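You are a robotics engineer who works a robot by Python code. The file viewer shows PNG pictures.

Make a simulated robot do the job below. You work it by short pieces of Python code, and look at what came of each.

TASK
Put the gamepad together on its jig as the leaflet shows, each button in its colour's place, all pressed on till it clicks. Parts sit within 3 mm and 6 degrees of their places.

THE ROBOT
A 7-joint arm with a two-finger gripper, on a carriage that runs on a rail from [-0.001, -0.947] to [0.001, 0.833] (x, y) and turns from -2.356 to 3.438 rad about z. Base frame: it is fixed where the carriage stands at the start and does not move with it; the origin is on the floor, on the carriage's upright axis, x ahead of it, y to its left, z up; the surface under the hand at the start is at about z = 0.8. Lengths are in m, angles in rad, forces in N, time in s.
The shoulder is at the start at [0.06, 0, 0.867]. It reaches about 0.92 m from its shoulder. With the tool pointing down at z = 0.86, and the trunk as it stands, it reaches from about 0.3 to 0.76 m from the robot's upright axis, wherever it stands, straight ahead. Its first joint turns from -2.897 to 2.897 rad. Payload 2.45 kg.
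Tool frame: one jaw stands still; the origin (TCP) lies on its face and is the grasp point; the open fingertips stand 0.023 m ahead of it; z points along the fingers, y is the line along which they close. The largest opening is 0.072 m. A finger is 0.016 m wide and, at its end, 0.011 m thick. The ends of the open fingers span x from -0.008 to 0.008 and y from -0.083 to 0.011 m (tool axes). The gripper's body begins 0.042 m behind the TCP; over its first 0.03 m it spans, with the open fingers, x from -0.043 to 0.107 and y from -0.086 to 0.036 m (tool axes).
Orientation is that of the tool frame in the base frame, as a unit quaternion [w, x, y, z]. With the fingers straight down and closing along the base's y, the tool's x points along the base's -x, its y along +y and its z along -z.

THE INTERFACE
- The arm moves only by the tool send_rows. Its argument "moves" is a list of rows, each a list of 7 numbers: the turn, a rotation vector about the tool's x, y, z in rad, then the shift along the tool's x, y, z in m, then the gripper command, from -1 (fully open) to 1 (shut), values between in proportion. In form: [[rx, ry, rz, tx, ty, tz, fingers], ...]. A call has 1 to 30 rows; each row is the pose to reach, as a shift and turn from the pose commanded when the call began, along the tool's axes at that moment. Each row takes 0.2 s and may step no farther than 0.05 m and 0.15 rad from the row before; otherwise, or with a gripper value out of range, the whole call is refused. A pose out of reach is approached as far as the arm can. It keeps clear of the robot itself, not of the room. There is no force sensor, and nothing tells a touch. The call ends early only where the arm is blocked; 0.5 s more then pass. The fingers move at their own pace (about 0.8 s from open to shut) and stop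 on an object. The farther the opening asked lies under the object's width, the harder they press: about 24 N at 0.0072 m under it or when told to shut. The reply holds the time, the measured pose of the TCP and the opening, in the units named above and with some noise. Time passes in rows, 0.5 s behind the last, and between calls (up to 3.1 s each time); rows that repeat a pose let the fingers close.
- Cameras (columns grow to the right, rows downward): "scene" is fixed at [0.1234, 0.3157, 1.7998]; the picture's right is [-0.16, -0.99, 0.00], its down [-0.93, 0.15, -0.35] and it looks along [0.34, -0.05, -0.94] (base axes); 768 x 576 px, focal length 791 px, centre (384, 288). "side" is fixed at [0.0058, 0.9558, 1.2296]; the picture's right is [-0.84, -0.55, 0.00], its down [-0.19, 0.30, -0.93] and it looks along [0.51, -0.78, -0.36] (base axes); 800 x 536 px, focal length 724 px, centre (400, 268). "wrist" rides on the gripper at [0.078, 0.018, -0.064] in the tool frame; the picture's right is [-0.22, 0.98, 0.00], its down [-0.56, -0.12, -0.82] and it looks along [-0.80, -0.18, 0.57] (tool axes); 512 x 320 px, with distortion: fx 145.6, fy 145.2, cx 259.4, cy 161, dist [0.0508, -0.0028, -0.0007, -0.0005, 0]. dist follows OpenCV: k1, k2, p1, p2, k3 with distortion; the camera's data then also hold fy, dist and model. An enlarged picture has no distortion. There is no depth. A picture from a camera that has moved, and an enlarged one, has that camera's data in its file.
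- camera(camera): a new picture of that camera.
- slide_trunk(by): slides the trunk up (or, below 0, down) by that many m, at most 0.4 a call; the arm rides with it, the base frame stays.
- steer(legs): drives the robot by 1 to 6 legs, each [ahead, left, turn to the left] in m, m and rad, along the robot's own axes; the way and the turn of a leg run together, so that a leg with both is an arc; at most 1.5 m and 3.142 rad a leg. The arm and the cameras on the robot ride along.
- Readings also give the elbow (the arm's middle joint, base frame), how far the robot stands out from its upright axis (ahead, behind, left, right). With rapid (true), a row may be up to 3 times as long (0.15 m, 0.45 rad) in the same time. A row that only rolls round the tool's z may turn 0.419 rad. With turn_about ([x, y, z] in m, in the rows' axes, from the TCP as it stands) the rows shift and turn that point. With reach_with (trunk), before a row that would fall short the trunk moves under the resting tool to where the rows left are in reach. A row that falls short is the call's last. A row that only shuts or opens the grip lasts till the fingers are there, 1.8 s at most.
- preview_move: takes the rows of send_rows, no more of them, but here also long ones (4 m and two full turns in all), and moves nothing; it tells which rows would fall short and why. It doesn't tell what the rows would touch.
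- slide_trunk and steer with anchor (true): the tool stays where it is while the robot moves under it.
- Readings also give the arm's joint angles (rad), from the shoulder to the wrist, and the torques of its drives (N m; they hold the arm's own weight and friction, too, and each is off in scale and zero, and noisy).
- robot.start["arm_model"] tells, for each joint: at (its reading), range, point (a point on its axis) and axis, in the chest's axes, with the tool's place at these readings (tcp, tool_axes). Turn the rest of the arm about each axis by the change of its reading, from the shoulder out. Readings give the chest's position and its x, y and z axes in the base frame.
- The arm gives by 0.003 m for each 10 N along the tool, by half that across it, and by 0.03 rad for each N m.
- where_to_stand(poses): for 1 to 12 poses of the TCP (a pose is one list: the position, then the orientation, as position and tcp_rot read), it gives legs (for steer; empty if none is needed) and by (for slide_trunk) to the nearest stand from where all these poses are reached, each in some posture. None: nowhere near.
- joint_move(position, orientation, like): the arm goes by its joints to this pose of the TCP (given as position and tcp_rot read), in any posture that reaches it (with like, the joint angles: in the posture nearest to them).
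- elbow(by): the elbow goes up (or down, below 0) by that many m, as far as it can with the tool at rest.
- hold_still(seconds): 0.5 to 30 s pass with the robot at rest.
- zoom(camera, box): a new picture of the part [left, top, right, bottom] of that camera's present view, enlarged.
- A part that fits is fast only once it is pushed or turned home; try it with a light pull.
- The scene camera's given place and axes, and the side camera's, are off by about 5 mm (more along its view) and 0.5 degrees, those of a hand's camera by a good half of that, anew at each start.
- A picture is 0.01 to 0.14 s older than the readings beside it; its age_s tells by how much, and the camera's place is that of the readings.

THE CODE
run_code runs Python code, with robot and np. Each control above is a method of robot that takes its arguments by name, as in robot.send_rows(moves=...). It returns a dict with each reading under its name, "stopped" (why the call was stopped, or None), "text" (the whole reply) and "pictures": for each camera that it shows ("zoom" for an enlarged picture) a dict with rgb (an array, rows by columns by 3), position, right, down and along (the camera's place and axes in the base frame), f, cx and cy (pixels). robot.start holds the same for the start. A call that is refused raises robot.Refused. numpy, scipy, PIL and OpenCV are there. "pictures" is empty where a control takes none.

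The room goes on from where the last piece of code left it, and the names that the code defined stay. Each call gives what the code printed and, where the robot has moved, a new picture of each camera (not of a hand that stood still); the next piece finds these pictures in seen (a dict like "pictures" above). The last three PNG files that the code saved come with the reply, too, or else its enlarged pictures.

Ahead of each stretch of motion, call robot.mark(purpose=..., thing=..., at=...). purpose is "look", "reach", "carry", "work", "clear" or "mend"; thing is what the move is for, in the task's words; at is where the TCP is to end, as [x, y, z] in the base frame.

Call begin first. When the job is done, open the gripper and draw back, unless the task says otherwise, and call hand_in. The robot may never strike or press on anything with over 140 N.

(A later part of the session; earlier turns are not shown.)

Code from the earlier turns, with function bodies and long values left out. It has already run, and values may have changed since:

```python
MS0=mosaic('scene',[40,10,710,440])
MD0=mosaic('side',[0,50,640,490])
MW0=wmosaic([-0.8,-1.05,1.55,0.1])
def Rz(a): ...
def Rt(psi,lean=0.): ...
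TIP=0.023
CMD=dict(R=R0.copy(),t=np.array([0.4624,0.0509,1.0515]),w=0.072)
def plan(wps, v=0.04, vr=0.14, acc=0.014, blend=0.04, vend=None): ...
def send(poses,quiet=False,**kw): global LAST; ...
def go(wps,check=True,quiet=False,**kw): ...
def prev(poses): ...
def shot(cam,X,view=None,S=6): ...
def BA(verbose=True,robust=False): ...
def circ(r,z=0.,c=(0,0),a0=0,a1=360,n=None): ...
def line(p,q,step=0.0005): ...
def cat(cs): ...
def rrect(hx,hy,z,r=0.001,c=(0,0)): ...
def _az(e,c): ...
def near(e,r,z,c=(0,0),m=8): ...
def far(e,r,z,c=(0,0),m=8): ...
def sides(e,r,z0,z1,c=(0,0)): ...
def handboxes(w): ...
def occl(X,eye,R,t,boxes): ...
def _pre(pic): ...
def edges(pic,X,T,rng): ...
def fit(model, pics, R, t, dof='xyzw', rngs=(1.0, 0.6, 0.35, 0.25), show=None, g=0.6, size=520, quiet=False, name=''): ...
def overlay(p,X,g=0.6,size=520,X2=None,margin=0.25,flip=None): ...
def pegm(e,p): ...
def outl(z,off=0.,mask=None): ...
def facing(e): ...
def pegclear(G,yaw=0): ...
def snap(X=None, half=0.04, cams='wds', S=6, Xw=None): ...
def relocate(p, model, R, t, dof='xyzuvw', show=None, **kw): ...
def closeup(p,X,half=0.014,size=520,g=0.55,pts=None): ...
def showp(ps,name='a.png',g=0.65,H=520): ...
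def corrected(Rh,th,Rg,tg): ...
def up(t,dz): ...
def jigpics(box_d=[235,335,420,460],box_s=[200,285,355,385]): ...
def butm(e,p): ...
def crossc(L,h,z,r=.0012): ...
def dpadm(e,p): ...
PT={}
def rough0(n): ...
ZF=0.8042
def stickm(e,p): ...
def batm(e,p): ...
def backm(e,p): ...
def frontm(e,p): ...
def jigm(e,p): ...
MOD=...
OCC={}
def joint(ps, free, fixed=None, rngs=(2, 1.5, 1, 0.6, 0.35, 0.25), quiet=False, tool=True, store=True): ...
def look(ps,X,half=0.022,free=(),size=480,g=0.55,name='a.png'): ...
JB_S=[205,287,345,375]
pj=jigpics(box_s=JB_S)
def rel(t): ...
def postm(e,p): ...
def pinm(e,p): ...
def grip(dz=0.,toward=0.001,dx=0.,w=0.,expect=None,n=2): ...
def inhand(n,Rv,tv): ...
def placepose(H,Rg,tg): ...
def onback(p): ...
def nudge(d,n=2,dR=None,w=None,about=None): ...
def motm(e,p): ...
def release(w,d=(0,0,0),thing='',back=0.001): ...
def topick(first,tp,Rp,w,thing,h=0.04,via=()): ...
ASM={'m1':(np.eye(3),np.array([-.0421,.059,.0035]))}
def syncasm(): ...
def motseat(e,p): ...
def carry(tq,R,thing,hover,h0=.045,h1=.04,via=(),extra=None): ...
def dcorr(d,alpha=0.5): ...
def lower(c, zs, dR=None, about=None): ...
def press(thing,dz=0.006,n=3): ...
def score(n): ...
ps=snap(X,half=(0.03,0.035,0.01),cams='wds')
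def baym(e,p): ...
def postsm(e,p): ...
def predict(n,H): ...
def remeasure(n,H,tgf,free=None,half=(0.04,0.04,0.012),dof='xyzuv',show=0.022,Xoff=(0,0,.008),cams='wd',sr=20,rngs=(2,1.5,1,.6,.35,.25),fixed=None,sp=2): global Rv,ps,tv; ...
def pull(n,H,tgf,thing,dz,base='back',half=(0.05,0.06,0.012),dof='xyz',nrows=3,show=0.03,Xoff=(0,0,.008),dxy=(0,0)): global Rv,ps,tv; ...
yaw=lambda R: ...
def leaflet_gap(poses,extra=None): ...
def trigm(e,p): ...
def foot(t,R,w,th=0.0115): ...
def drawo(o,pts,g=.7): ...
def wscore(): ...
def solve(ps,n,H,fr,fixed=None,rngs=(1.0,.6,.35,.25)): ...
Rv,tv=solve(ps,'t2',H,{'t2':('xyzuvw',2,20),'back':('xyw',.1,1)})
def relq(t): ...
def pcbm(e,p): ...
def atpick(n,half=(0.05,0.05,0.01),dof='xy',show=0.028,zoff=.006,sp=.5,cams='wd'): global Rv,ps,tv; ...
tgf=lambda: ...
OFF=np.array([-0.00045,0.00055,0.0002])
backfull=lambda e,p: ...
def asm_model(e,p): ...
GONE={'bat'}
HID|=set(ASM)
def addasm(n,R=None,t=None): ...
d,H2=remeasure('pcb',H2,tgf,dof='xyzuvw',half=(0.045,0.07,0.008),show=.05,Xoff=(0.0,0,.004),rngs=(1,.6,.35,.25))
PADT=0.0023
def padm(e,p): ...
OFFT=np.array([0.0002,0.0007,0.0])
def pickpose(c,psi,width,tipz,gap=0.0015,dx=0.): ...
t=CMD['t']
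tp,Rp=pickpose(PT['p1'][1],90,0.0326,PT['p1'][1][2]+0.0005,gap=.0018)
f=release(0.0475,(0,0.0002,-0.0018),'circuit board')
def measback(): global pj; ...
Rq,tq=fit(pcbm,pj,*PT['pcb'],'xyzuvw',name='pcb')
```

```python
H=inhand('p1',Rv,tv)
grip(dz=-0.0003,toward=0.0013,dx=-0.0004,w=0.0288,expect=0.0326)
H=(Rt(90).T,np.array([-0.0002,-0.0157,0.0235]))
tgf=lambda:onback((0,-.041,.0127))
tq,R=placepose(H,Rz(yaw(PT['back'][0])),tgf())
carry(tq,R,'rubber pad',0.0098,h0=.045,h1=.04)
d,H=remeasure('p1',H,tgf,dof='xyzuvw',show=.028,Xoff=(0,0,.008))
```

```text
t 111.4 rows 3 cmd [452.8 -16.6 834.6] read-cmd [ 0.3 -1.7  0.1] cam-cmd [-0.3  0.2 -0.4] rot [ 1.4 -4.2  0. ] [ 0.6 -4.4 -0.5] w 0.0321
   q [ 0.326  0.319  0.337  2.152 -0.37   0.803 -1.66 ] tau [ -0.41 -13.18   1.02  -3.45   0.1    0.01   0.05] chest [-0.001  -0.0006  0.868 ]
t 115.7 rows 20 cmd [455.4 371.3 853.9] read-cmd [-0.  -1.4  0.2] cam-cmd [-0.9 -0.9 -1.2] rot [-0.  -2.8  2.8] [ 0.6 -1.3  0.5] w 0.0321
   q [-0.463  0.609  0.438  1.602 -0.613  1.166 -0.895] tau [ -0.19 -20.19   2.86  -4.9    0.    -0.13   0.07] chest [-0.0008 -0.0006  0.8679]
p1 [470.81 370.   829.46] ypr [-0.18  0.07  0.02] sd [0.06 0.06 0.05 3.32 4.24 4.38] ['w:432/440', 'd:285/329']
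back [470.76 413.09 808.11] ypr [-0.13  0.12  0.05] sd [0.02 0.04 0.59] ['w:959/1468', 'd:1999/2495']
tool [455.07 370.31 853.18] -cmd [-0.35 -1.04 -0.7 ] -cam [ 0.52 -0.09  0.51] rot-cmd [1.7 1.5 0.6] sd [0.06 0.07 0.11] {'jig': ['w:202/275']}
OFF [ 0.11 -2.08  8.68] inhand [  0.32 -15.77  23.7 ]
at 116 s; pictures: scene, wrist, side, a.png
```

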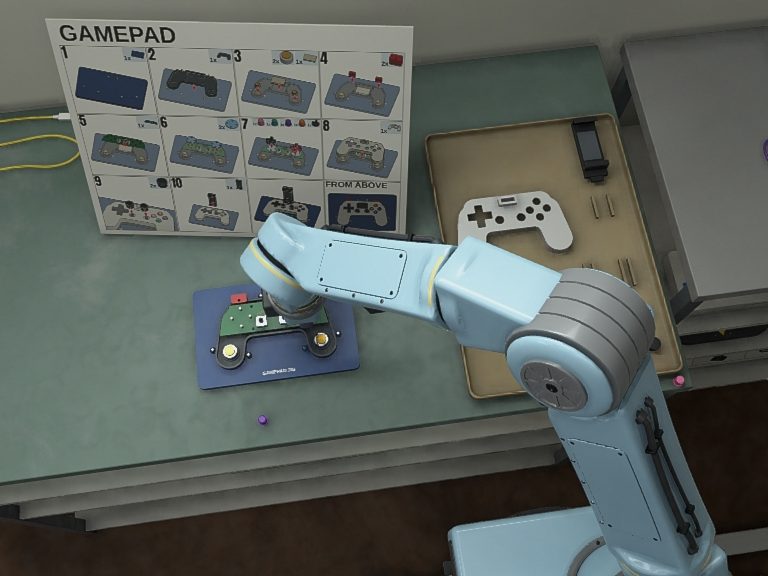

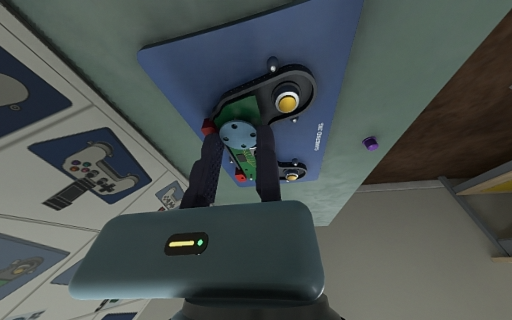

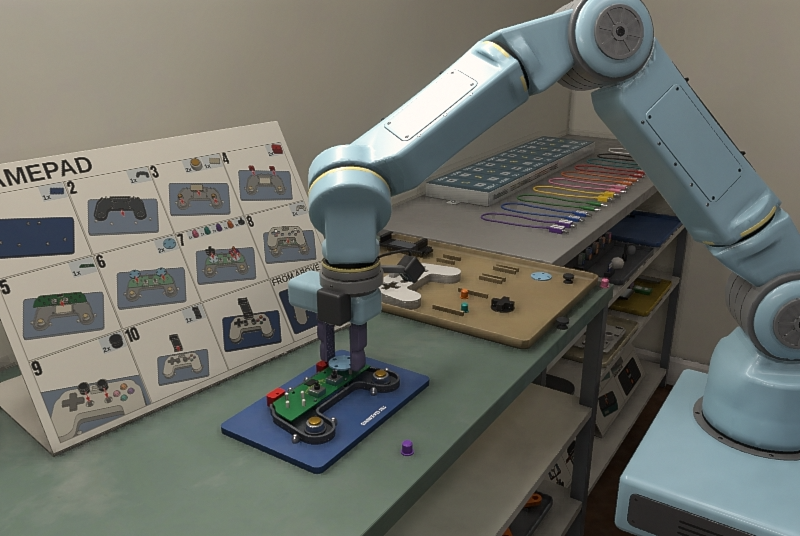

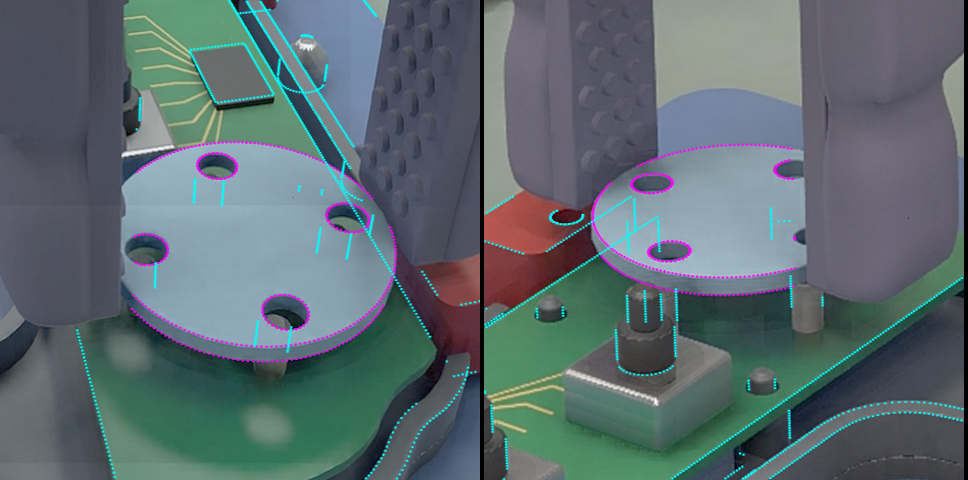

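```python
OCC['p1']=OCC['p2']=[((-.0115,.0115),(-.0115,.0115),(0,PADT)),((-.015,.015),(-.006,.006),(0,PADT)),((-.006,.006),(-.015,.015),(0,PADT))]
c=dcorr(d,0.7); print(c*1000)
lower(c,[0.0])
d,H=remeasure('p1',H,tgf,dof='xyzuvw',show=.028,Xoff=(0,0,.008),rngs=(1,.6,.35,.25))
```

```text
[-0.0405  0.9712 -9.3052]
t 116.1 rows 1 cmd [455.4 372.3 853.9] read-cmd [-0.8 -1.9 -0.1] cam-cmd [-0.6 -0.2 -1. ] rot [-0.  -2.8  2.8] [ 1.8 -1.3  0.8] w 0.0321
   q [-0.464  0.609  0.438  1.602 -0.613  1.166 -0.892] tau [ -0.44 -20.02   2.52  -4.85  -0.17  -0.03   0.12] chest [-0.0009 -0.0005  0.8679]
p1 [469.9  371.25 829.6 ] ypr [-0.11  0.05  0.16] sd [0.06 0.06 0.05 3.4  4.23 4.39] ['w:429/439', 'd:285/333']
back [470.78 413.07 808.11] ypr [-0.16  0.12  0.05] sd [0.02 0.04 0.61] ['w:1035/1348', 'd:1932/2356']
tool [454.11 371.39 853.46] -cmd [-1.28 -0.93 -0.42] -cam [-0.63 -0.69  0.6 ] rot-cmd [3.2 1.8 1.7] sd [0.06 0.07 0.11] {'jig': ['w:208/252']}
OFF [-0.8  -0.81  8.82] inhand [  0.2  -15.83  23.83]
at 116 s; pictures: scene, wrist, side, a.png
```

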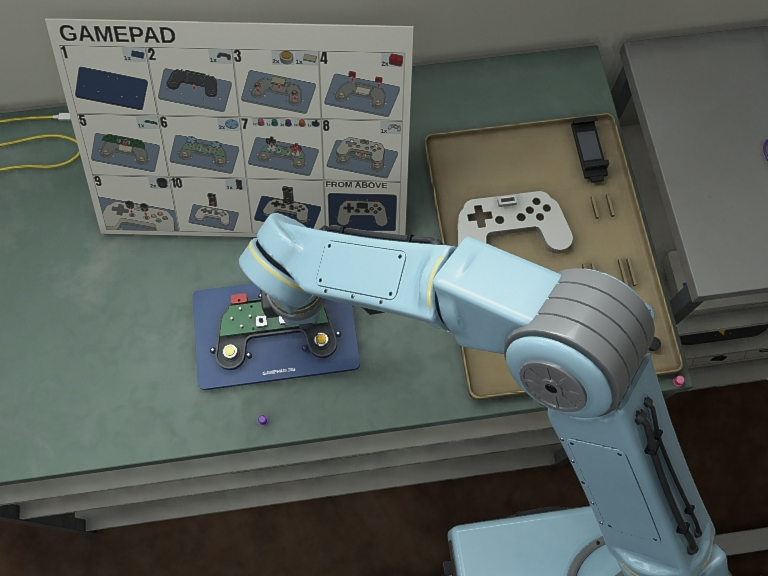

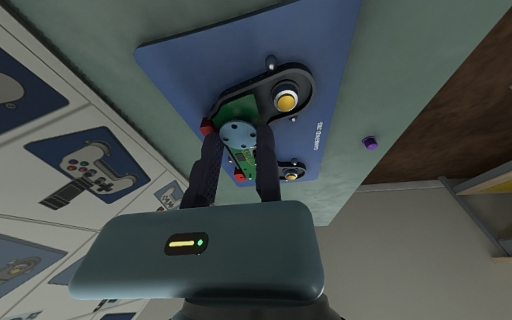

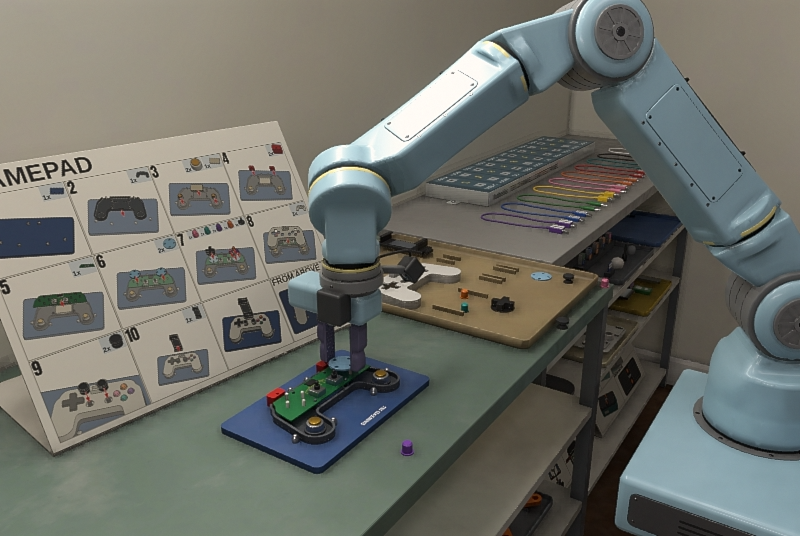

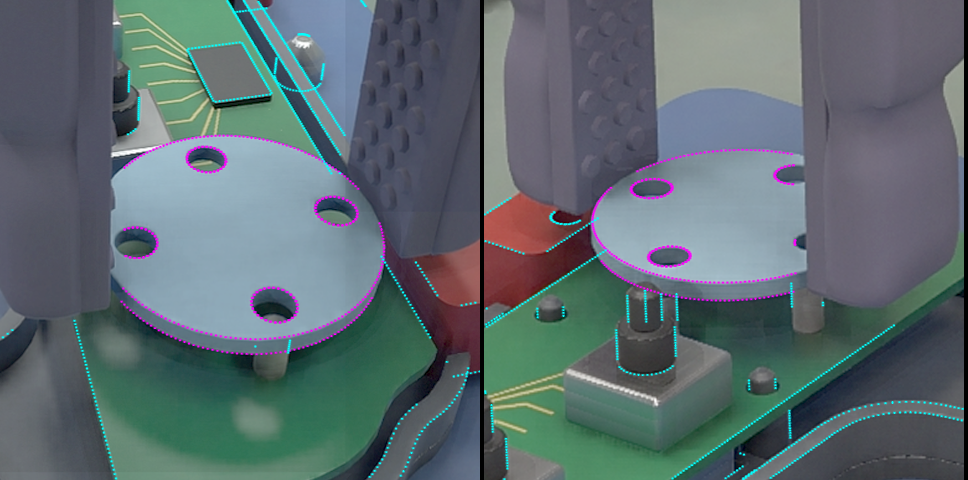

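```python
lower([0.0003,0.00025],[-0.8,-2,-3.5,-5.2])
d,H2=remeasure('p1',H,tgf,dof='xyzuvw',show=.028,Xoff=(0,0,.005),rngs=(1,.6,.35,.25))
```

```text
t 117.2 rows 4 cmd [455.7 372.6 848.7] read-cmd [0.4 0.2 0.9] cam-cmd [-0.1  1.  -0.2] rot [ 1.4 -1.4  2.8] [1.2 0.4 2. ] w 0.0321
   q [-0.466  0.62   0.436  1.599 -0.614  1.157 -0.888] tau [  0.24 -20.34   2.73  -4.8   -0.18  -0.24   0.06] chest [-0.0009 -0.0006  0.8679]
p1 [471.49 372.43 824.64] ypr [-0.07  0.1   0.08] sd [0.06 0.06 0.05 3.51 4.19 4.68] ['w:420/439', 'd:225/324']
back [470.87 413.41 808.11] ypr [0.06 0.12 0.05] sd [0.02 0.04 0.61] ['w:934/1245', 'd:1884/2288']
tool [455.82 372.67 848.4 ] -cmd [ 0.13  0.1  -0.28] -cam [ 0.18 -0.89 -0.09] rot-cmd [2.7 2.8 2. ] sd [0.06 0.07 0.11] {'jig': ['w:211/257']}
OFF [0.55 0.03 3.86] inhand [  0.29 -15.74  23.71]
at 117 s; pictures: scene, wrist, side, a.png
```

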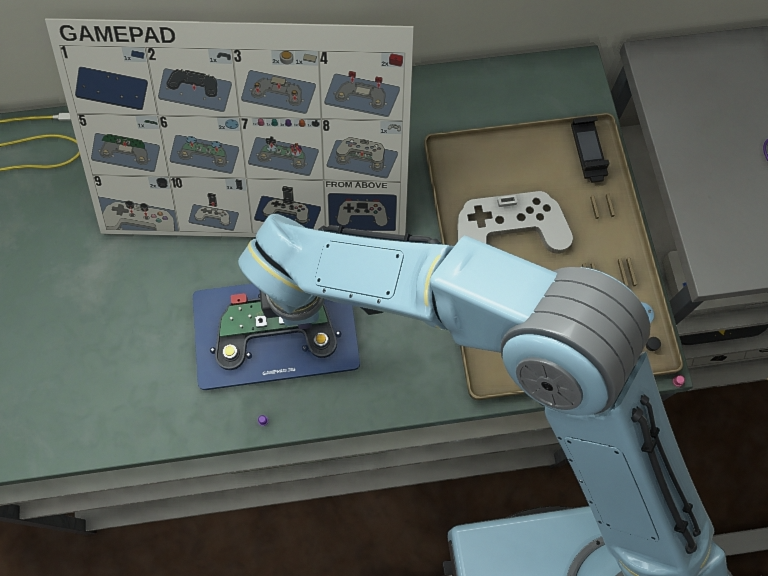

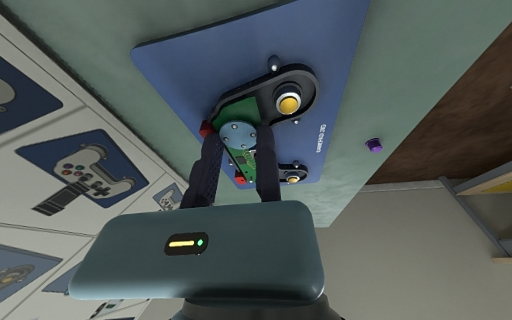

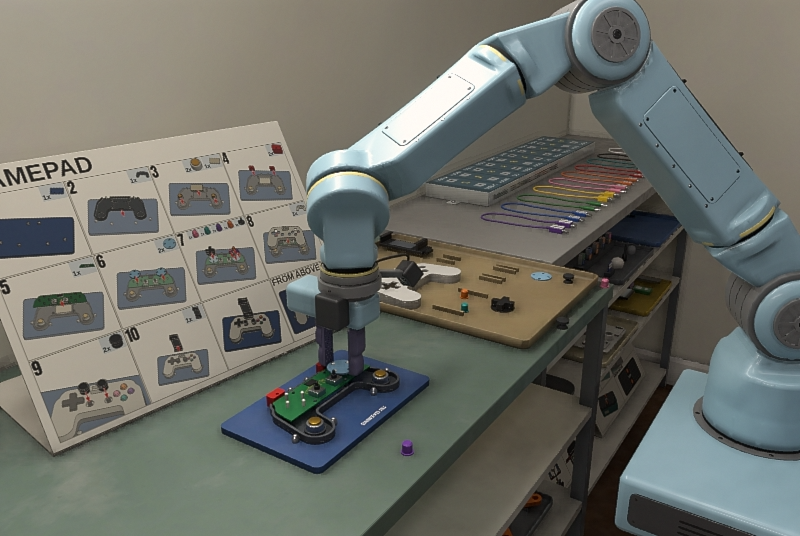

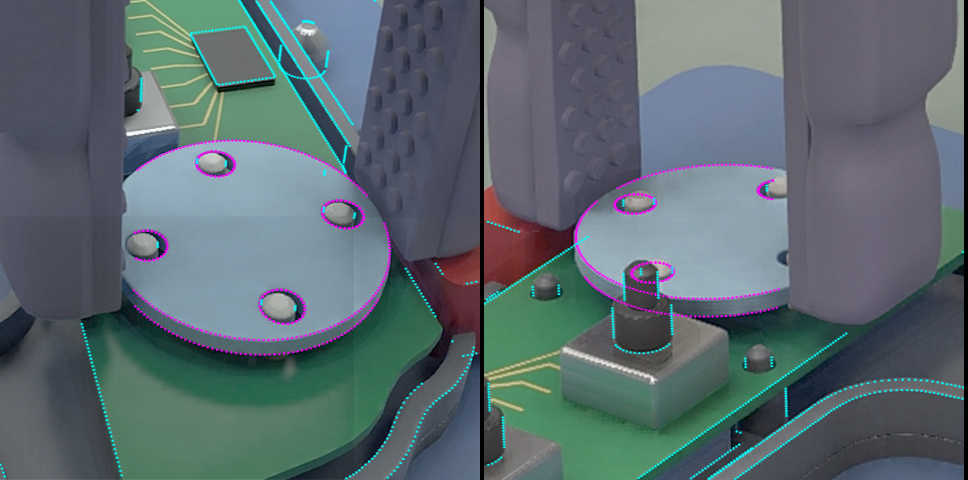

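```python
t0=CMD['t'];R=CMD['R']
robot.mark(purpose='clear',thing='rubber pad',at=list(t0+[-.001,0,.006]))
send([(t0+[-0.0006,0,0],R,0.0288),(t0+[-0.0012,0,0],R,0.0375)],quiet=True)
def padpress_pose(s): 
    return onback((0.0052,s*.041,.015))+[0,0,TIP]-OFF
tq=padpress_pose(-1)
robot.mark(purpose='reach',thing='rubber pad',at=list(tq))
go([(t0+[-0.0012,0,0.0085],None,None),(up(tq,.0105),None,None),(up(tq,.0072),None,None)],blend=[.003,.002],v=0.02,acc=0.008,vend=.004)
def checkpart(n,tgf,dof='xyzuvw',show=.028,Xoff=(0,0,.003),Rg=None,half=(0.04,0.04,0.012),cams='wd',sr=20,rngs=(1.5,1,.6,.35,.25)):
    global ps,Rv,tv
    X=tgf()+Xoff; ps=snap(X,half=half,cams=cams)
    PT[n]=(PT['back'][0] if Rg is None else Rg,tgf())
    solve(ps,None,None,{'back':('xyw',.5,5)},fixed=['jig'])
    PT[n]=(PT['back'][0] if Rg is None else Rg,tgf())
    joint(ps,{n:(dof,2,sr)},fixed=[],tool=False,quiet=True,rngs=rngs)
    Rv,tv=joint(ps,{n:(dof,2,sr),'back':('xyw',.5,5)},fixed=['jig'],rngs=(.5,.35,.25))
    print('part-seat',((PT[n][1]-tgf())*1000).round(2),'part in tool',(inhand(n,Rv,tv)[1]*1000).round(2)); look(ps,X,show,[n])
checkpart('p1',tgf)
```

```text
t 119.4 rows 6 cmd [476.6 371.9 853.1] read-cmd [ 0.5 -0.6 -0.4] cam-cmd [ 1.2 -0.2 -0.4] rot [ 1.4 -1.4  2.8] [ 0.8 -0.8  2. ] w 0.037
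   q [-0.454  0.648  0.429  1.529 -0.628  1.208 -0.941] tau [ -0.26 -21.17   2.81  -4.56   0.05  -0.19   0.08] chest [-0.0008 -0.0006  0.8679]
back [470.86 413.39 808.11] ypr [0.03 0.12 0.05] sd [0.02 0.04 0.52] ['w:1721/2073', 'd:2129/2641']
tool [476.83 371.79 853.1 ] -cmd [ 0.24 -0.06  0.04] -cam [-0.98  0.15  0.42] rot-cmd [0.9 1.9 2.8] sd [0.05 0.06 0.07] {'jig': ['w:148/470']}
p1 [470.97 372.33 820.94] ypr [-0.08  0.07  0.26] sd [0.05 0.06 0.05 4.63 4.15 4.92] ['w:371/422', 'd:279/434']
back [470.86 413.39 808.11] ypr [0.03 0.12 0.05] sd [0.02 0.04 0.51] ['w:1725/2074', 'd:2122/2641']
tool [476.88 371.83 853.05] -cmd [ 0.29 -0.03 -0.02] -cam [-0.93  0.19  0.37] rot-cmd [0.9 3.4 3. ] sd [0.05 0.05 0.07] {'jig': ['w:302/469']}
part-seat [ 0.06 -0.05  0.16] part in tool [-0.48  5.81 32.13]
at 119 s; pictures: scene, wrist, side, a.png
```

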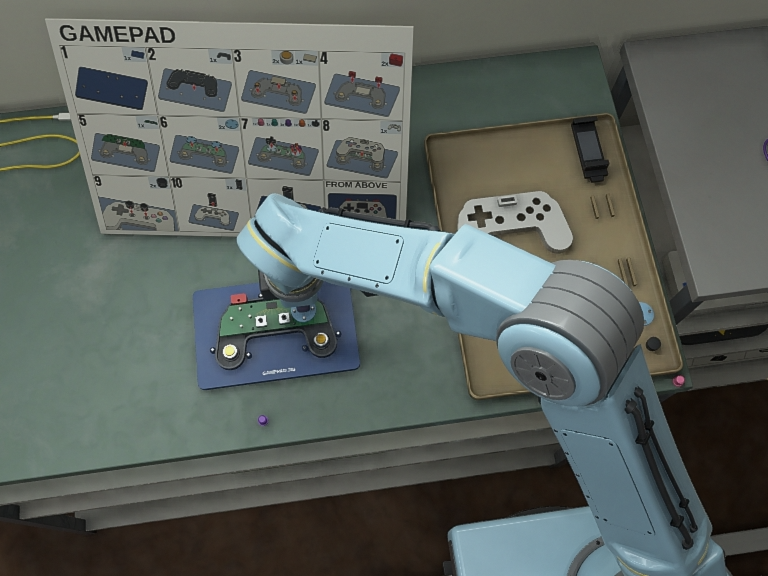

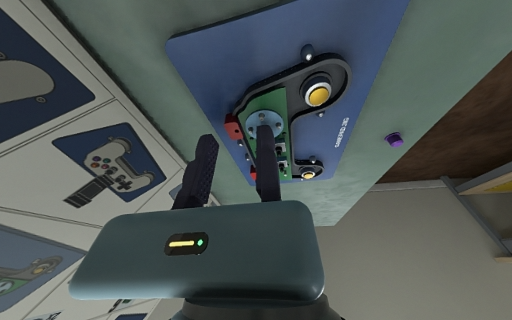

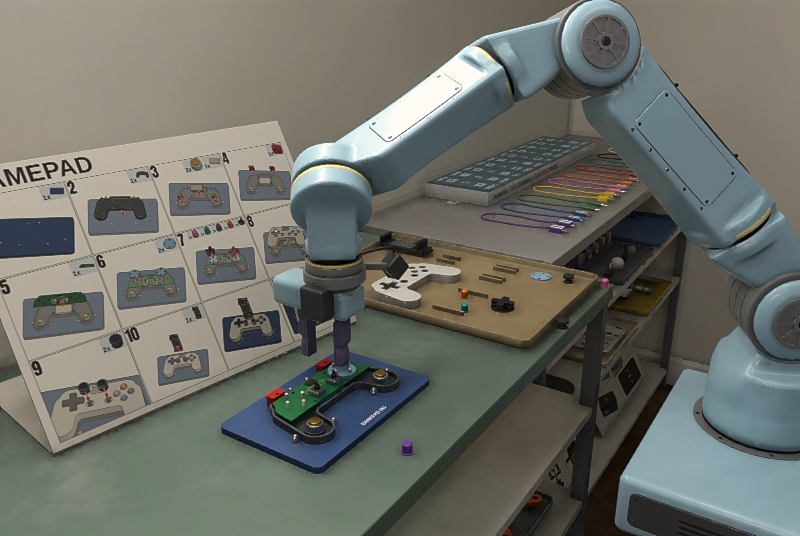

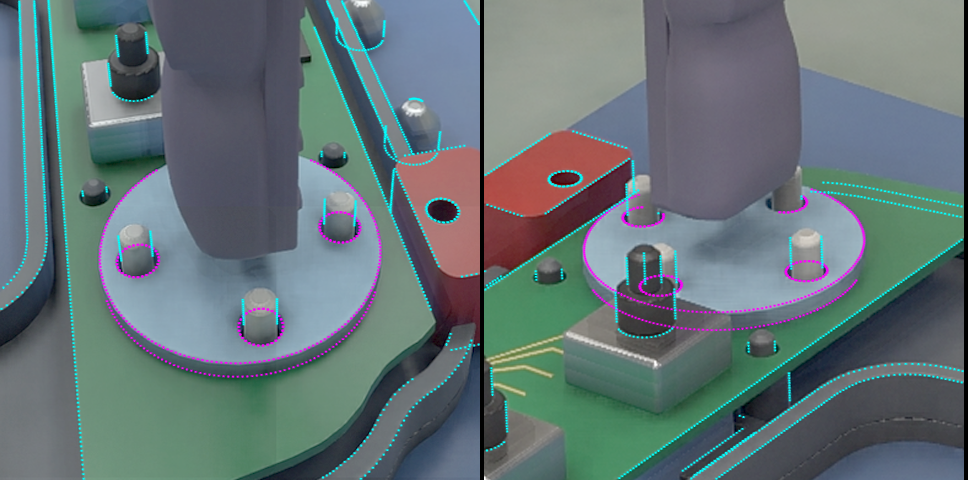

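```python
robot.mark(purpose='work',thing='rubber pad',at=list(up(CMD['t'],-.0135)))
lower([0,0.0002],[-3,-6,-9,-11.5,-13.3])
checkpart('p1',tgf)
addasm('p1')
tp,Rp=pickpose(PT['p2'][1],90+yaw(PT['p2'][0]),0.0326,ZF+0.0005,gap=.0018)
t0=CMD['t']
e=topick([(up(t0,.055),None,None)],tp,Rp,0.0375,'rubber pad',h=0.04)
measback()
atpick('p2',dof='xyw',show=.035,zoff=.002)
```

```text
t 120.6 rows 5 cmd [476.6 372.1 839.8] read-cmd [ 0.1 -0.6  7.7] cam-cmd [0.5 0.4 6.7] rot [ 7.1 -4.3  2.8] [ 3.8 -4.3  2.6] w 0.037
   q [-0.457  0.658  0.426  1.536 -0.628  1.183 -0.927] tau [ -0.36 -11.3    1.49  -1.73   0.05  -0.43   0.07] chest [ 0.0003 -0.0009  0.8681]
back [470.83 413.39 808.11] ypr [-0.02  0.12  0.05] sd [0.02 0.04 0.53] ['w:1729/2082', 'd:2101/2620']
tool [477.01 372.84 846.45] -cmd [0.42 0.79 6.68] -cam [-0.08  0.4  -0.02] rot-cmd [ 3.8 -1.2  3. ] sd [0.04 0.06 0.06] {'jig': ['w:393/480']}
p1 [470.93 372.36 820.75] ypr [-0.14  0.01  0.48] sd [0.05 0.07 0.05 5.14 4.54 5.56] ['w:366/423', 'd:238/376']
back [470.83 413.4  808.11] ypr [-0.01  0.12  0.05] sd [0.02 0.04 0.52] ['w:1718/2083', 'd:2096/2620']
tool [477.05 372.85 846.45] -cmd [0.45 0.8  6.68] -cam [-0.04  0.41 -0.03] rot-cmd [ 3.7 -0.4  3.2] sd [0.04 0.06 0.06] {'jig': ['w:387/479']}
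part-seat [ 0.08 -0.03 -0.03] part in tool [ 0.59  6.13 25.7 ]
t 125.1 rows 22 cmd [391.8 -74.7 827.7] read-cmd [ 1.2 -0.4 -0.5] cam-cmd [-0.2  0.7 -0.8] rot [2.8 0.2 3.2] [ 3.  -1.2  1.9] w 0.037
   q [ 0.473  0.229  0.284  2.323 -0.288  0.698 -2.014] tau [ -1.06 -10.48   0.59  -3.67   0.16  -0.42   0.12] chest [-0.0001 -0.0007  0.8678]
back t [470.82 413.39 808.14] ypr [-0.    0.11  0.03] n [3667, 4065] med 0.081 inl 0.78 sd [0.01 0.01 0.02 0.31 0.47 0.25]
tool [392.24 -73.54 827.65] -cmd [ 0.48  1.2  -0.05] -cam [0.7  0.48 0.71] rot-cmd [ 2.3 -0.8  1.2] sd [0.05 0.11 0.11] {'s1': ['w:199/209'], 'p2': ['w:488/490']}
p2 [409.73 -71.08 804.35] ypr [8.72 0.   0.  ] sd [0.06 0.07 4.06] ['w:487/489', 'd:366/501']
tool [392.15 -73.28 827.53] -cmd [ 0.4   1.46 -0.17] -cam [0.61 0.74 0.59] rot-cmd [ 2.5 -1.5  1.9] sd [0.06 0.14 0.13] {'s1': ['w:208/209']}
inhand [  0.59 -17.67  23.22] tip above base 0.18
at 125 s; pictures: scene, wrist, side, a.png
```

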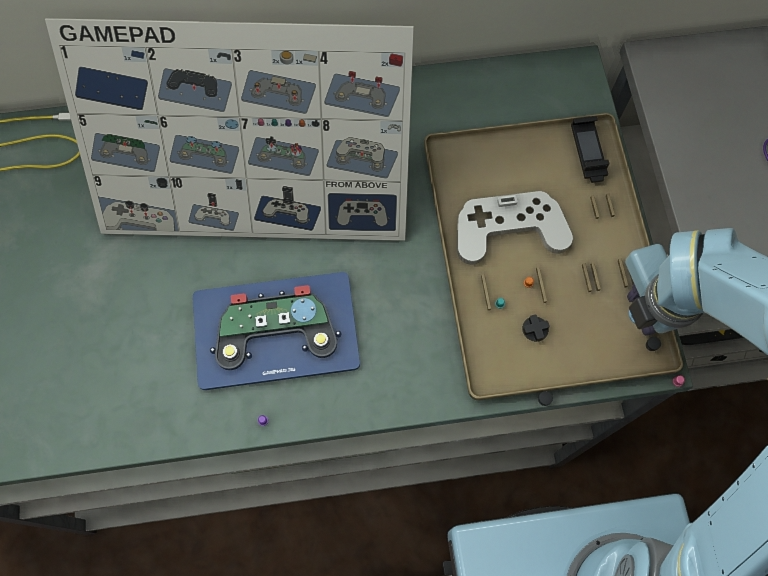

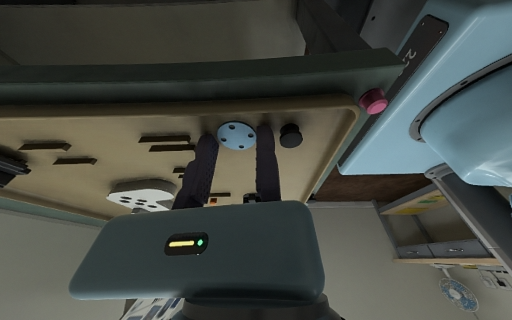

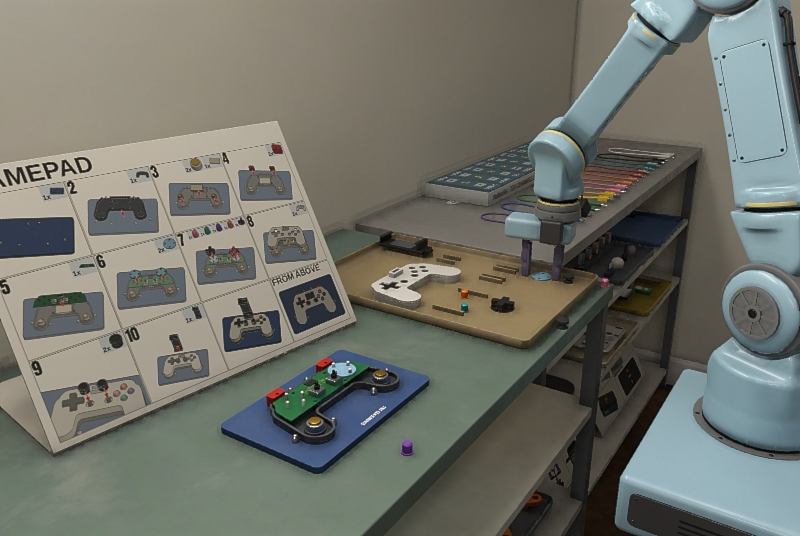

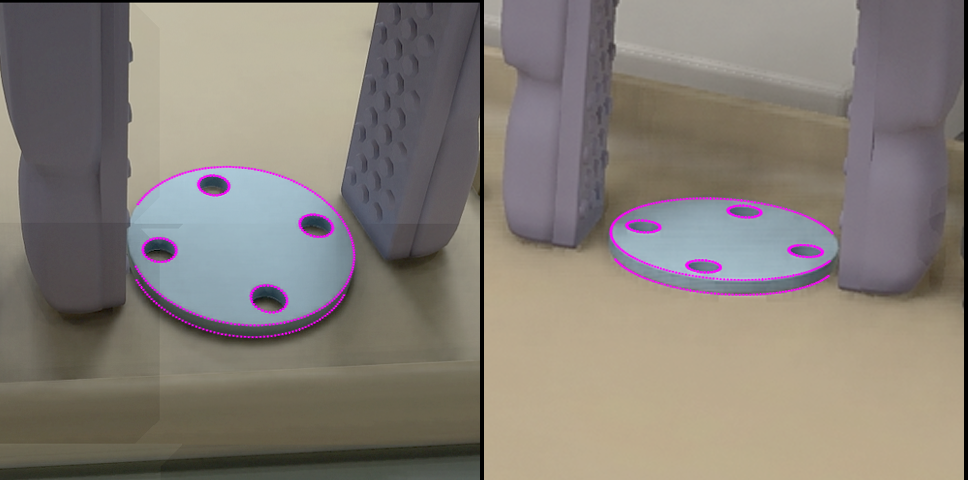

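```python
def carry(tq,R,thing,hover,h0=.045,h1=.04,via=(),extra=None):
    robot.mark(purpose='carry',thing=thing,at=list(tq))
    t0=CMD['t']
    ps_=plan([(up(t0,h0),None,None)]+list(via)+[(up(tq,h1),R,None),(up(tq,hover+.010),None,None),(up(tq,hover+.0022),None,None)],blend=[.02]+[.07]*len(via)+[.02,.002],vend=0.005)
    ps_+=[(up(tq,hover+z),R,CMD['w']) for z in(.001,0)]
    assert leaflet_gap(ps_,extra)>0.015,leaflet_gap(ps_,extra)
    return send(ps_)
ASM['p1']=(np.eye(3),np.array([0,-.041,.0127]))
grip(dz=0.0002,toward=0.001,dx=0.0004,w=0.0288,expect=0.0326)
H=(Rt(90).T,np.array([0.0002,-0.0157,0.0235]))
tgf=lambda:onback((0,.041,.0127))
tq,R=placepose(H,Rz(yaw(PT['back'][0])),tgf())
carry(tq,R,'rubber pad',0.0100,h0=.05,h1=.04)
d,H=remeasure('p2',H,tgf,dof='xyzuvw',show=.028,Xoff=(0,0,.008))
```

```text
t 126.1 rows 3 cmd [392.8 -75.  827.9] read-cmd [-1.2 -1.8  0.3] cam-cmd [-1.1 -1.  -0.5] rot [ 1.5 -1.3  3.2] [ 0.3 -1.3  4.6] w 0.0319
   q [ 0.475  0.229  0.283  2.323 -0.288  0.698 -2.018] tau [ -0.12 -11.23   0.61  -3.62   0.23  -0.13   0.07] chest [-0.0001 -0.0006  0.8678]
t 131.1 rows 23 cmd [455.6 454.  854.2] read-cmd [ 0.3  0.2 -0.4] cam-cmd [-0.8  1.2 -0.4] rot [-1.4  1.4  0. ] [-0.8  0.5  1.9] w 0.0319
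   q [-0.618  0.75   0.422  1.325 -0.691  1.337 -0.876] tau [ -0.18 -23.26   2.93  -5.01  -0.06  -0.09   0.06] chest [-0.     -0.0006  0.8678]
p2 [470.76 453.78 830.67] ypr [-0.06 -0.1   0.03] sd [0.06 0.06 0.06 4.   4.44 4.37] ['w:426/438', 'd:250/290']
back [470.86 413.35 808.14] ypr [-0.01  0.11  0.03] sd [0.02 0.03 0.46] ['w:815/1144', 'd:2022/2603']
tool [454.76 454.26 854.07] -cmd [-0.83  0.23 -0.1 ] -cam [-0.06 -1.02  0.34] rot-cmd [-3.2 -0.1  2.1] sd [0.06 0.08 0.09] {'jig': ['w:187/384']}
OFF [-0.13 -0.56  9.8 ] inhand [  0.44 -15.99  23.41]
at 131 s; pictures: scene, wrist, side, a.png
```

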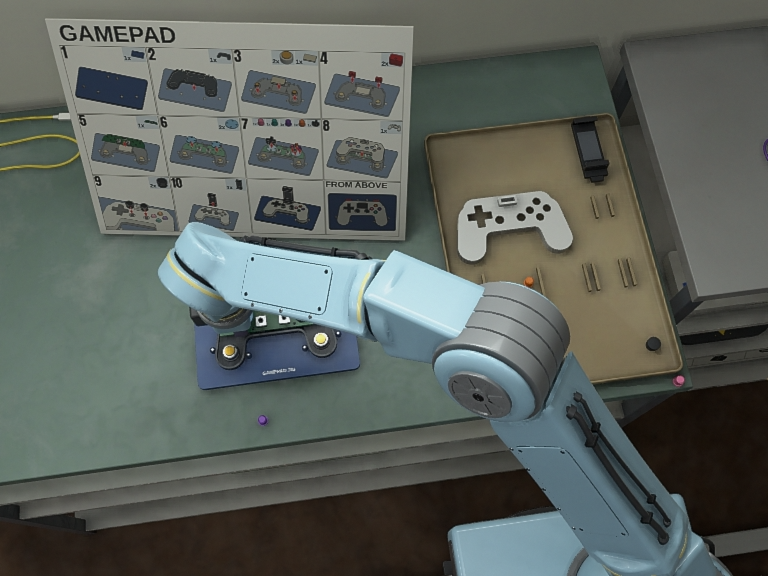

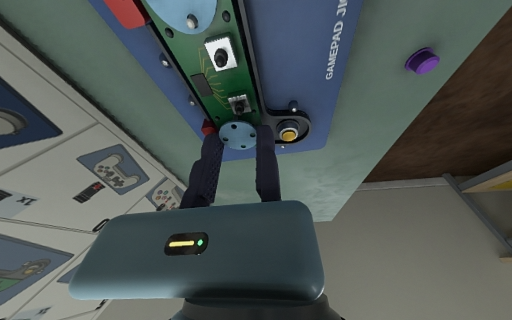

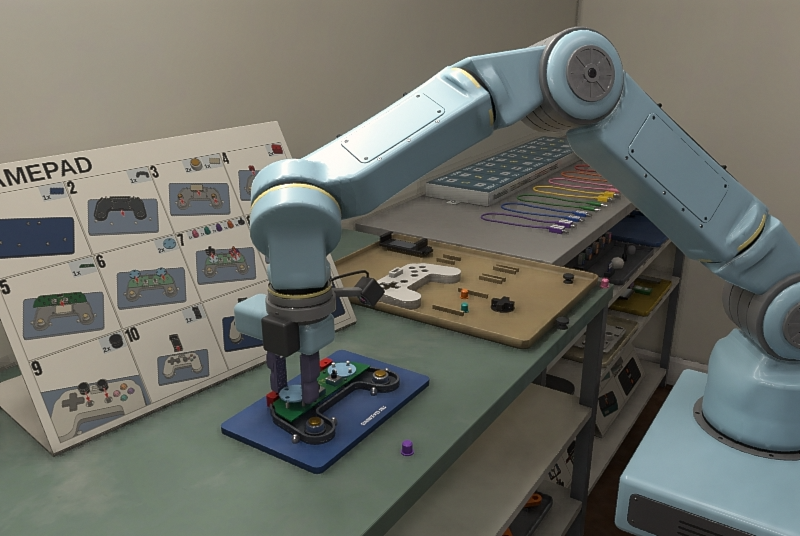

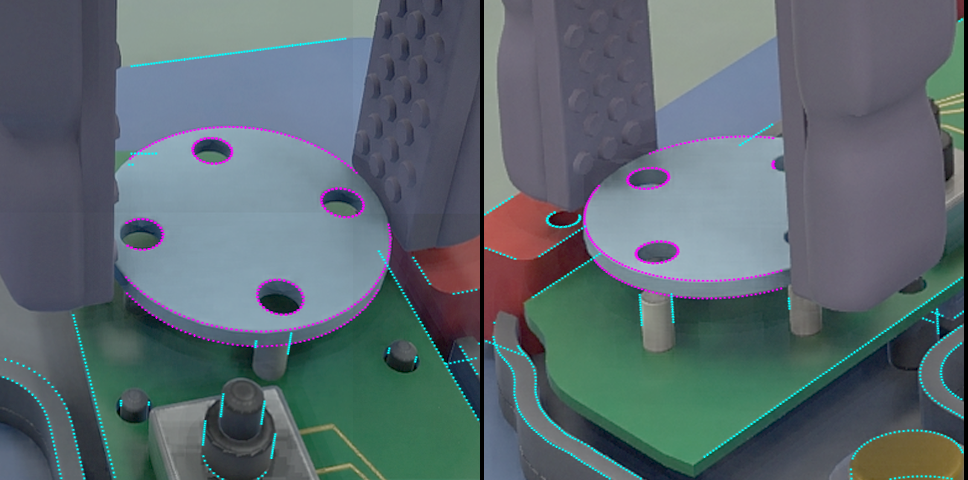

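```python
OFF=np.array([-0.00035,0.00045,0.0001])
c=dcorr(d,0.6); print(c*1000)
lower(c,[-1,-2.4,-4,-5.5])
d,H2=remeasure('p2',H,tgf,dof='xyzuvw',show=.028,Xoff=(0,0,.005),rngs=(1,.6,.35,.25))
```

```text
[-0.1592  0.4266 -9.9196]
t 132.2 rows 4 cmd [455.4 454.5 848.7] read-cmd [-1.  -0.6  2.1] cam-cmd [-0.2 -0.4  2.2] rot [-1.4 -4.2  2.8] [ 0.3 -2.7  3.4] w 0.0319
   q [-0.618  0.752  0.422  1.333 -0.689  1.321 -0.866] tau [ -0.84 -20.96   2.42  -3.88   0.02   0.01   0.11] chest [-0.0002 -0.0007  0.8679]
p2 [470.11 453.94 827.71] ypr [ 0.01 -0.27  0.19] sd [0.06 0.06 0.05 3.94 4.29 4.33] ['w:429/438', 'd:264/294']
back [470.86 413.34 808.14] ypr [0.01 0.11 0.03] sd [0.02 0.03 0.48] ['w:824/1138', 'd:1895/2519']
tool [454.04 454.34 851.11] -cmd [-1.4  -0.11  2.45] -cam [-1.16  0.26  0.24] rot-cmd [-1.2 -2.3  3.4] sd [0.05 0.08 0.08] {'jig': ['w:196/380']}
OFF [-0.77 -0.4   6.85] inhand [  0.43 -16.01  23.44]
at 132 s; pictures: scene, wrist, side, a.png
```

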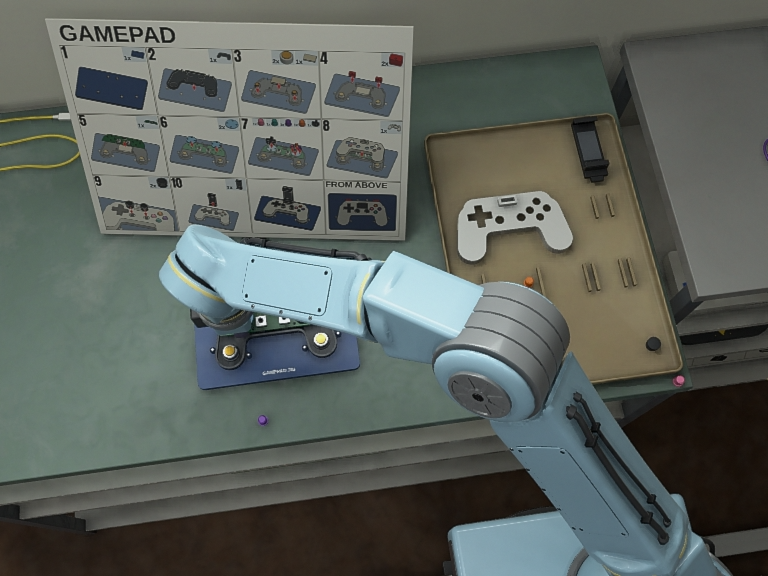

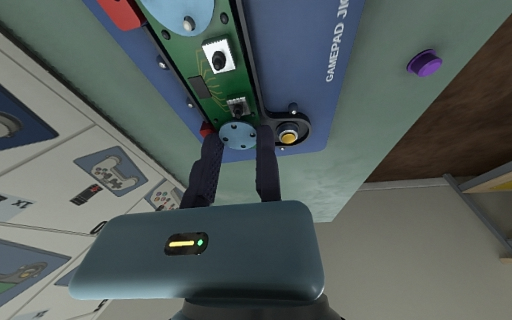

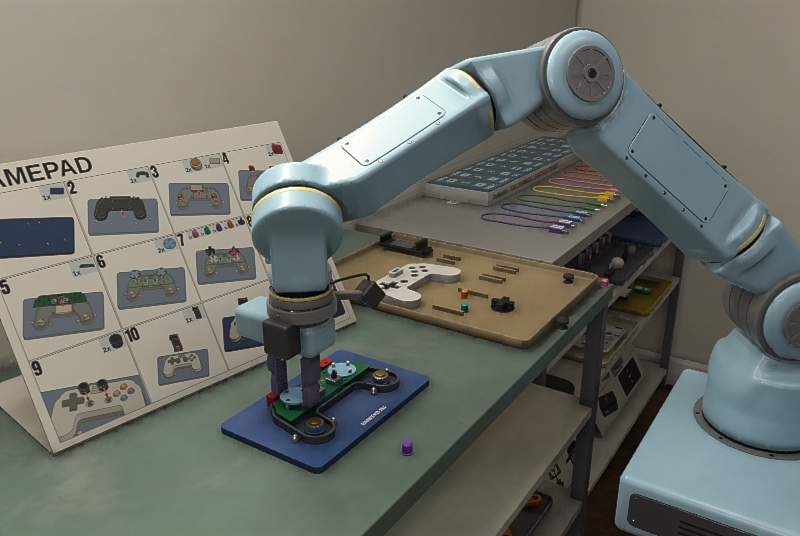

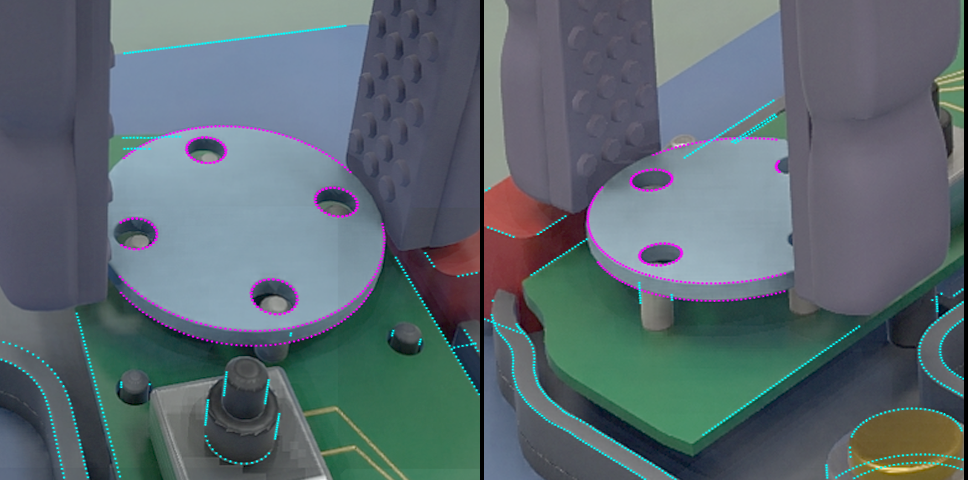

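```python
robot.mark(purpose='mend',thing='rubber pad',at=list(CMD['t']+[.0006,.0003,0]))
lower([0.0006,0.0003],[0.8,0.3,-0.1])
d,H2=remeasure('p2',H,tgf,dof='xyzuvw',show=.028,Xoff=(0,0,.005),rngs=(1,.6,.35,.25))
```

```text
t 133.1 rows 3 cmd [456.  454.8 848.6] read-cmd [ 1.2 -1.4  0.3] cam-cmd [-0.3  1.2  0.4] rot [-2.8  0.   2.8] [-0.7 -1.1  4.1] w 0.0319
   q [-0.62   0.759  0.422  1.326 -0.689  1.325 -0.869] tau [ -0.34 -23.34   2.89  -4.82  -0.06  -0.17   0.12] chest [-0.0001 -0.0006  0.8678]
p2 [471.25 454.64 825.43] ypr [-0.06 -0.17  0.  ] sd [0.06 0.06 0.05 3.82 4.33 4.35] ['w:423/436', 'd:245/289']
back [470.85 413.38 808.14] ypr [-0.03  0.11  0.03] sd [0.02 0.03 0.47] ['w:846/1158', 'd:1907/2501']
tool [455.28 455.13 848.81] -cmd [-0.75  0.37  0.24] -cam [-0.47 -0.8  -0.16] rot-cmd [-2.4 -0.7  2.9] sd [0.05 0.08 0.08] {'jig': ['w:193/385']}
OFF [0.35 0.26 4.57] inhand [  0.48 -15.95  23.38]
at 133 s; pictures: scene, wrist, side, a.png
```

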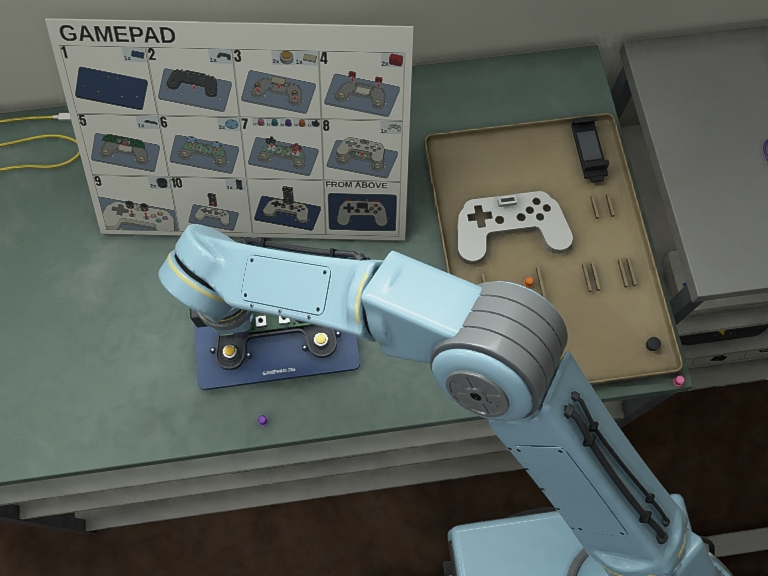

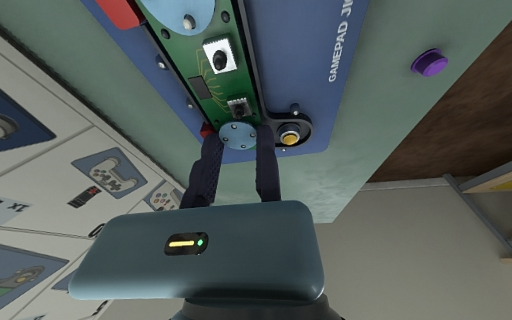

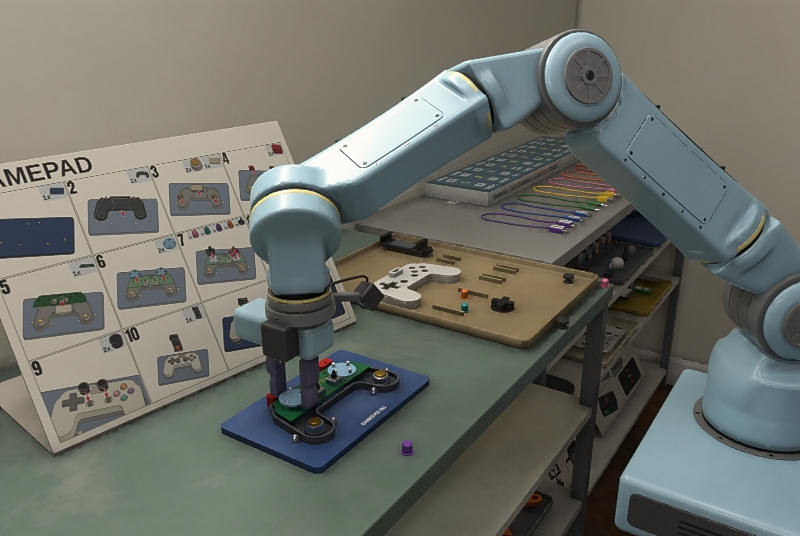

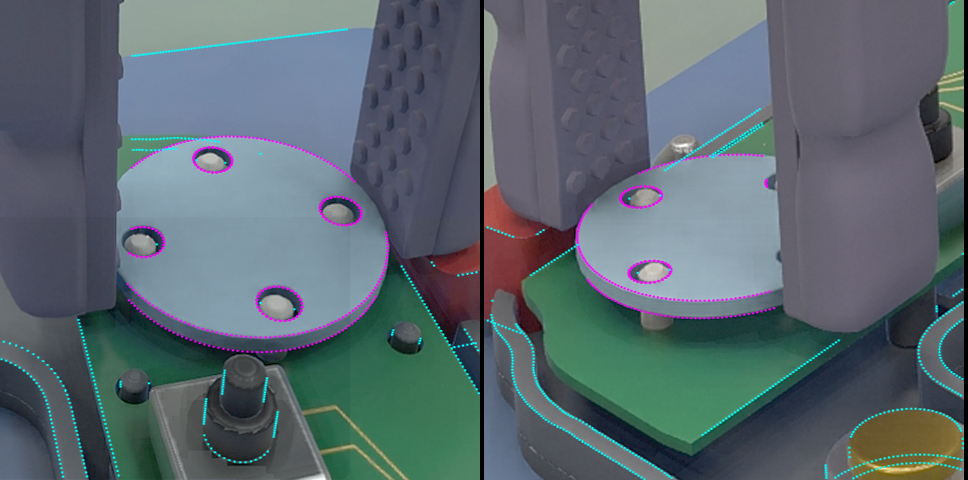

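```python
t0=CMD['t'];R=CMD['R']
robot.mark(purpose='clear',thing='rubber pad',at=list(t0+[-.001,0,.006]))
send([(t0+[-0.0004,-0.0002,-0.0005],R,0.0288),(t0+[-0.0012,-0.0002,-0.0005],R,0.0375)],quiet=True)
tq=padpress_pose(1)
robot.mark(purpose='reach',thing='rubber pad',at=list(tq))
go([(t0+[-0.0012,0,0.0085],None,None),(up(tq,.0105),None,None),(up(tq,.0075),None,None)],blend=[.003,.002],v=0.02,acc=0.008,vend=.004)
checkpart('p2',tgf)
```

```text
t 135.2 rows 6 cmd [476.5 453.9 853.6] read-cmd [ 0.2 -0.6  0.8] cam-cmd [-0.6  1.   0.7] rot [-2.8  0.   2.8] [-1.4  0.5  4.6] w 0.0372
   q [-0.609  0.787  0.412  1.25  -0.705  1.382 -0.93 ] tau [ -0.79 -24.17   2.83  -5.05  -0.13  -0.19   0.13] chest [-0.0001 -0.0005  0.8678]
back [470.81 413.35 808.14] ypr [0.03 0.11 0.03] sd [0.02 0.03 0.44] ['w:1233/1671', 'd:2374/3073']
tool [476.3  454.53 853.87] -cmd [-0.15  0.61  0.31] -cam [ 0.49 -0.36 -0.41] rot-cmd [-2.9  3.2  5. ] sd [0.05 0.07 0.06] {'jig': ['w:364/493']}
p2 [470.82 454.3  820.95] ypr [-1.3   0.03  0.18] sd [0.05 0.06 0.05 4.43 4.41 4.91] ['w:363/423', 'd:322/423']
back [470.82 413.35 808.14] ypr [0.03 0.11 0.03] sd [0.02 0.03 0.44] ['w:1232/1671', 'd:2374/3073']
tool [476.35 454.58 853.87] -cmd [-0.1   0.66  0.32] -cam [ 0.54 -0.31 -0.41] rot-cmd [-3.4  4.3  4.8] sd [0.05 0.07 0.06] {'jig': ['w:373/492']}
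part-seat [-0.   -0.04  0.09] part in tool [ 0.14  5.39 32.94]
at 135 s; pictures: scene, wrist, side, a.png
```

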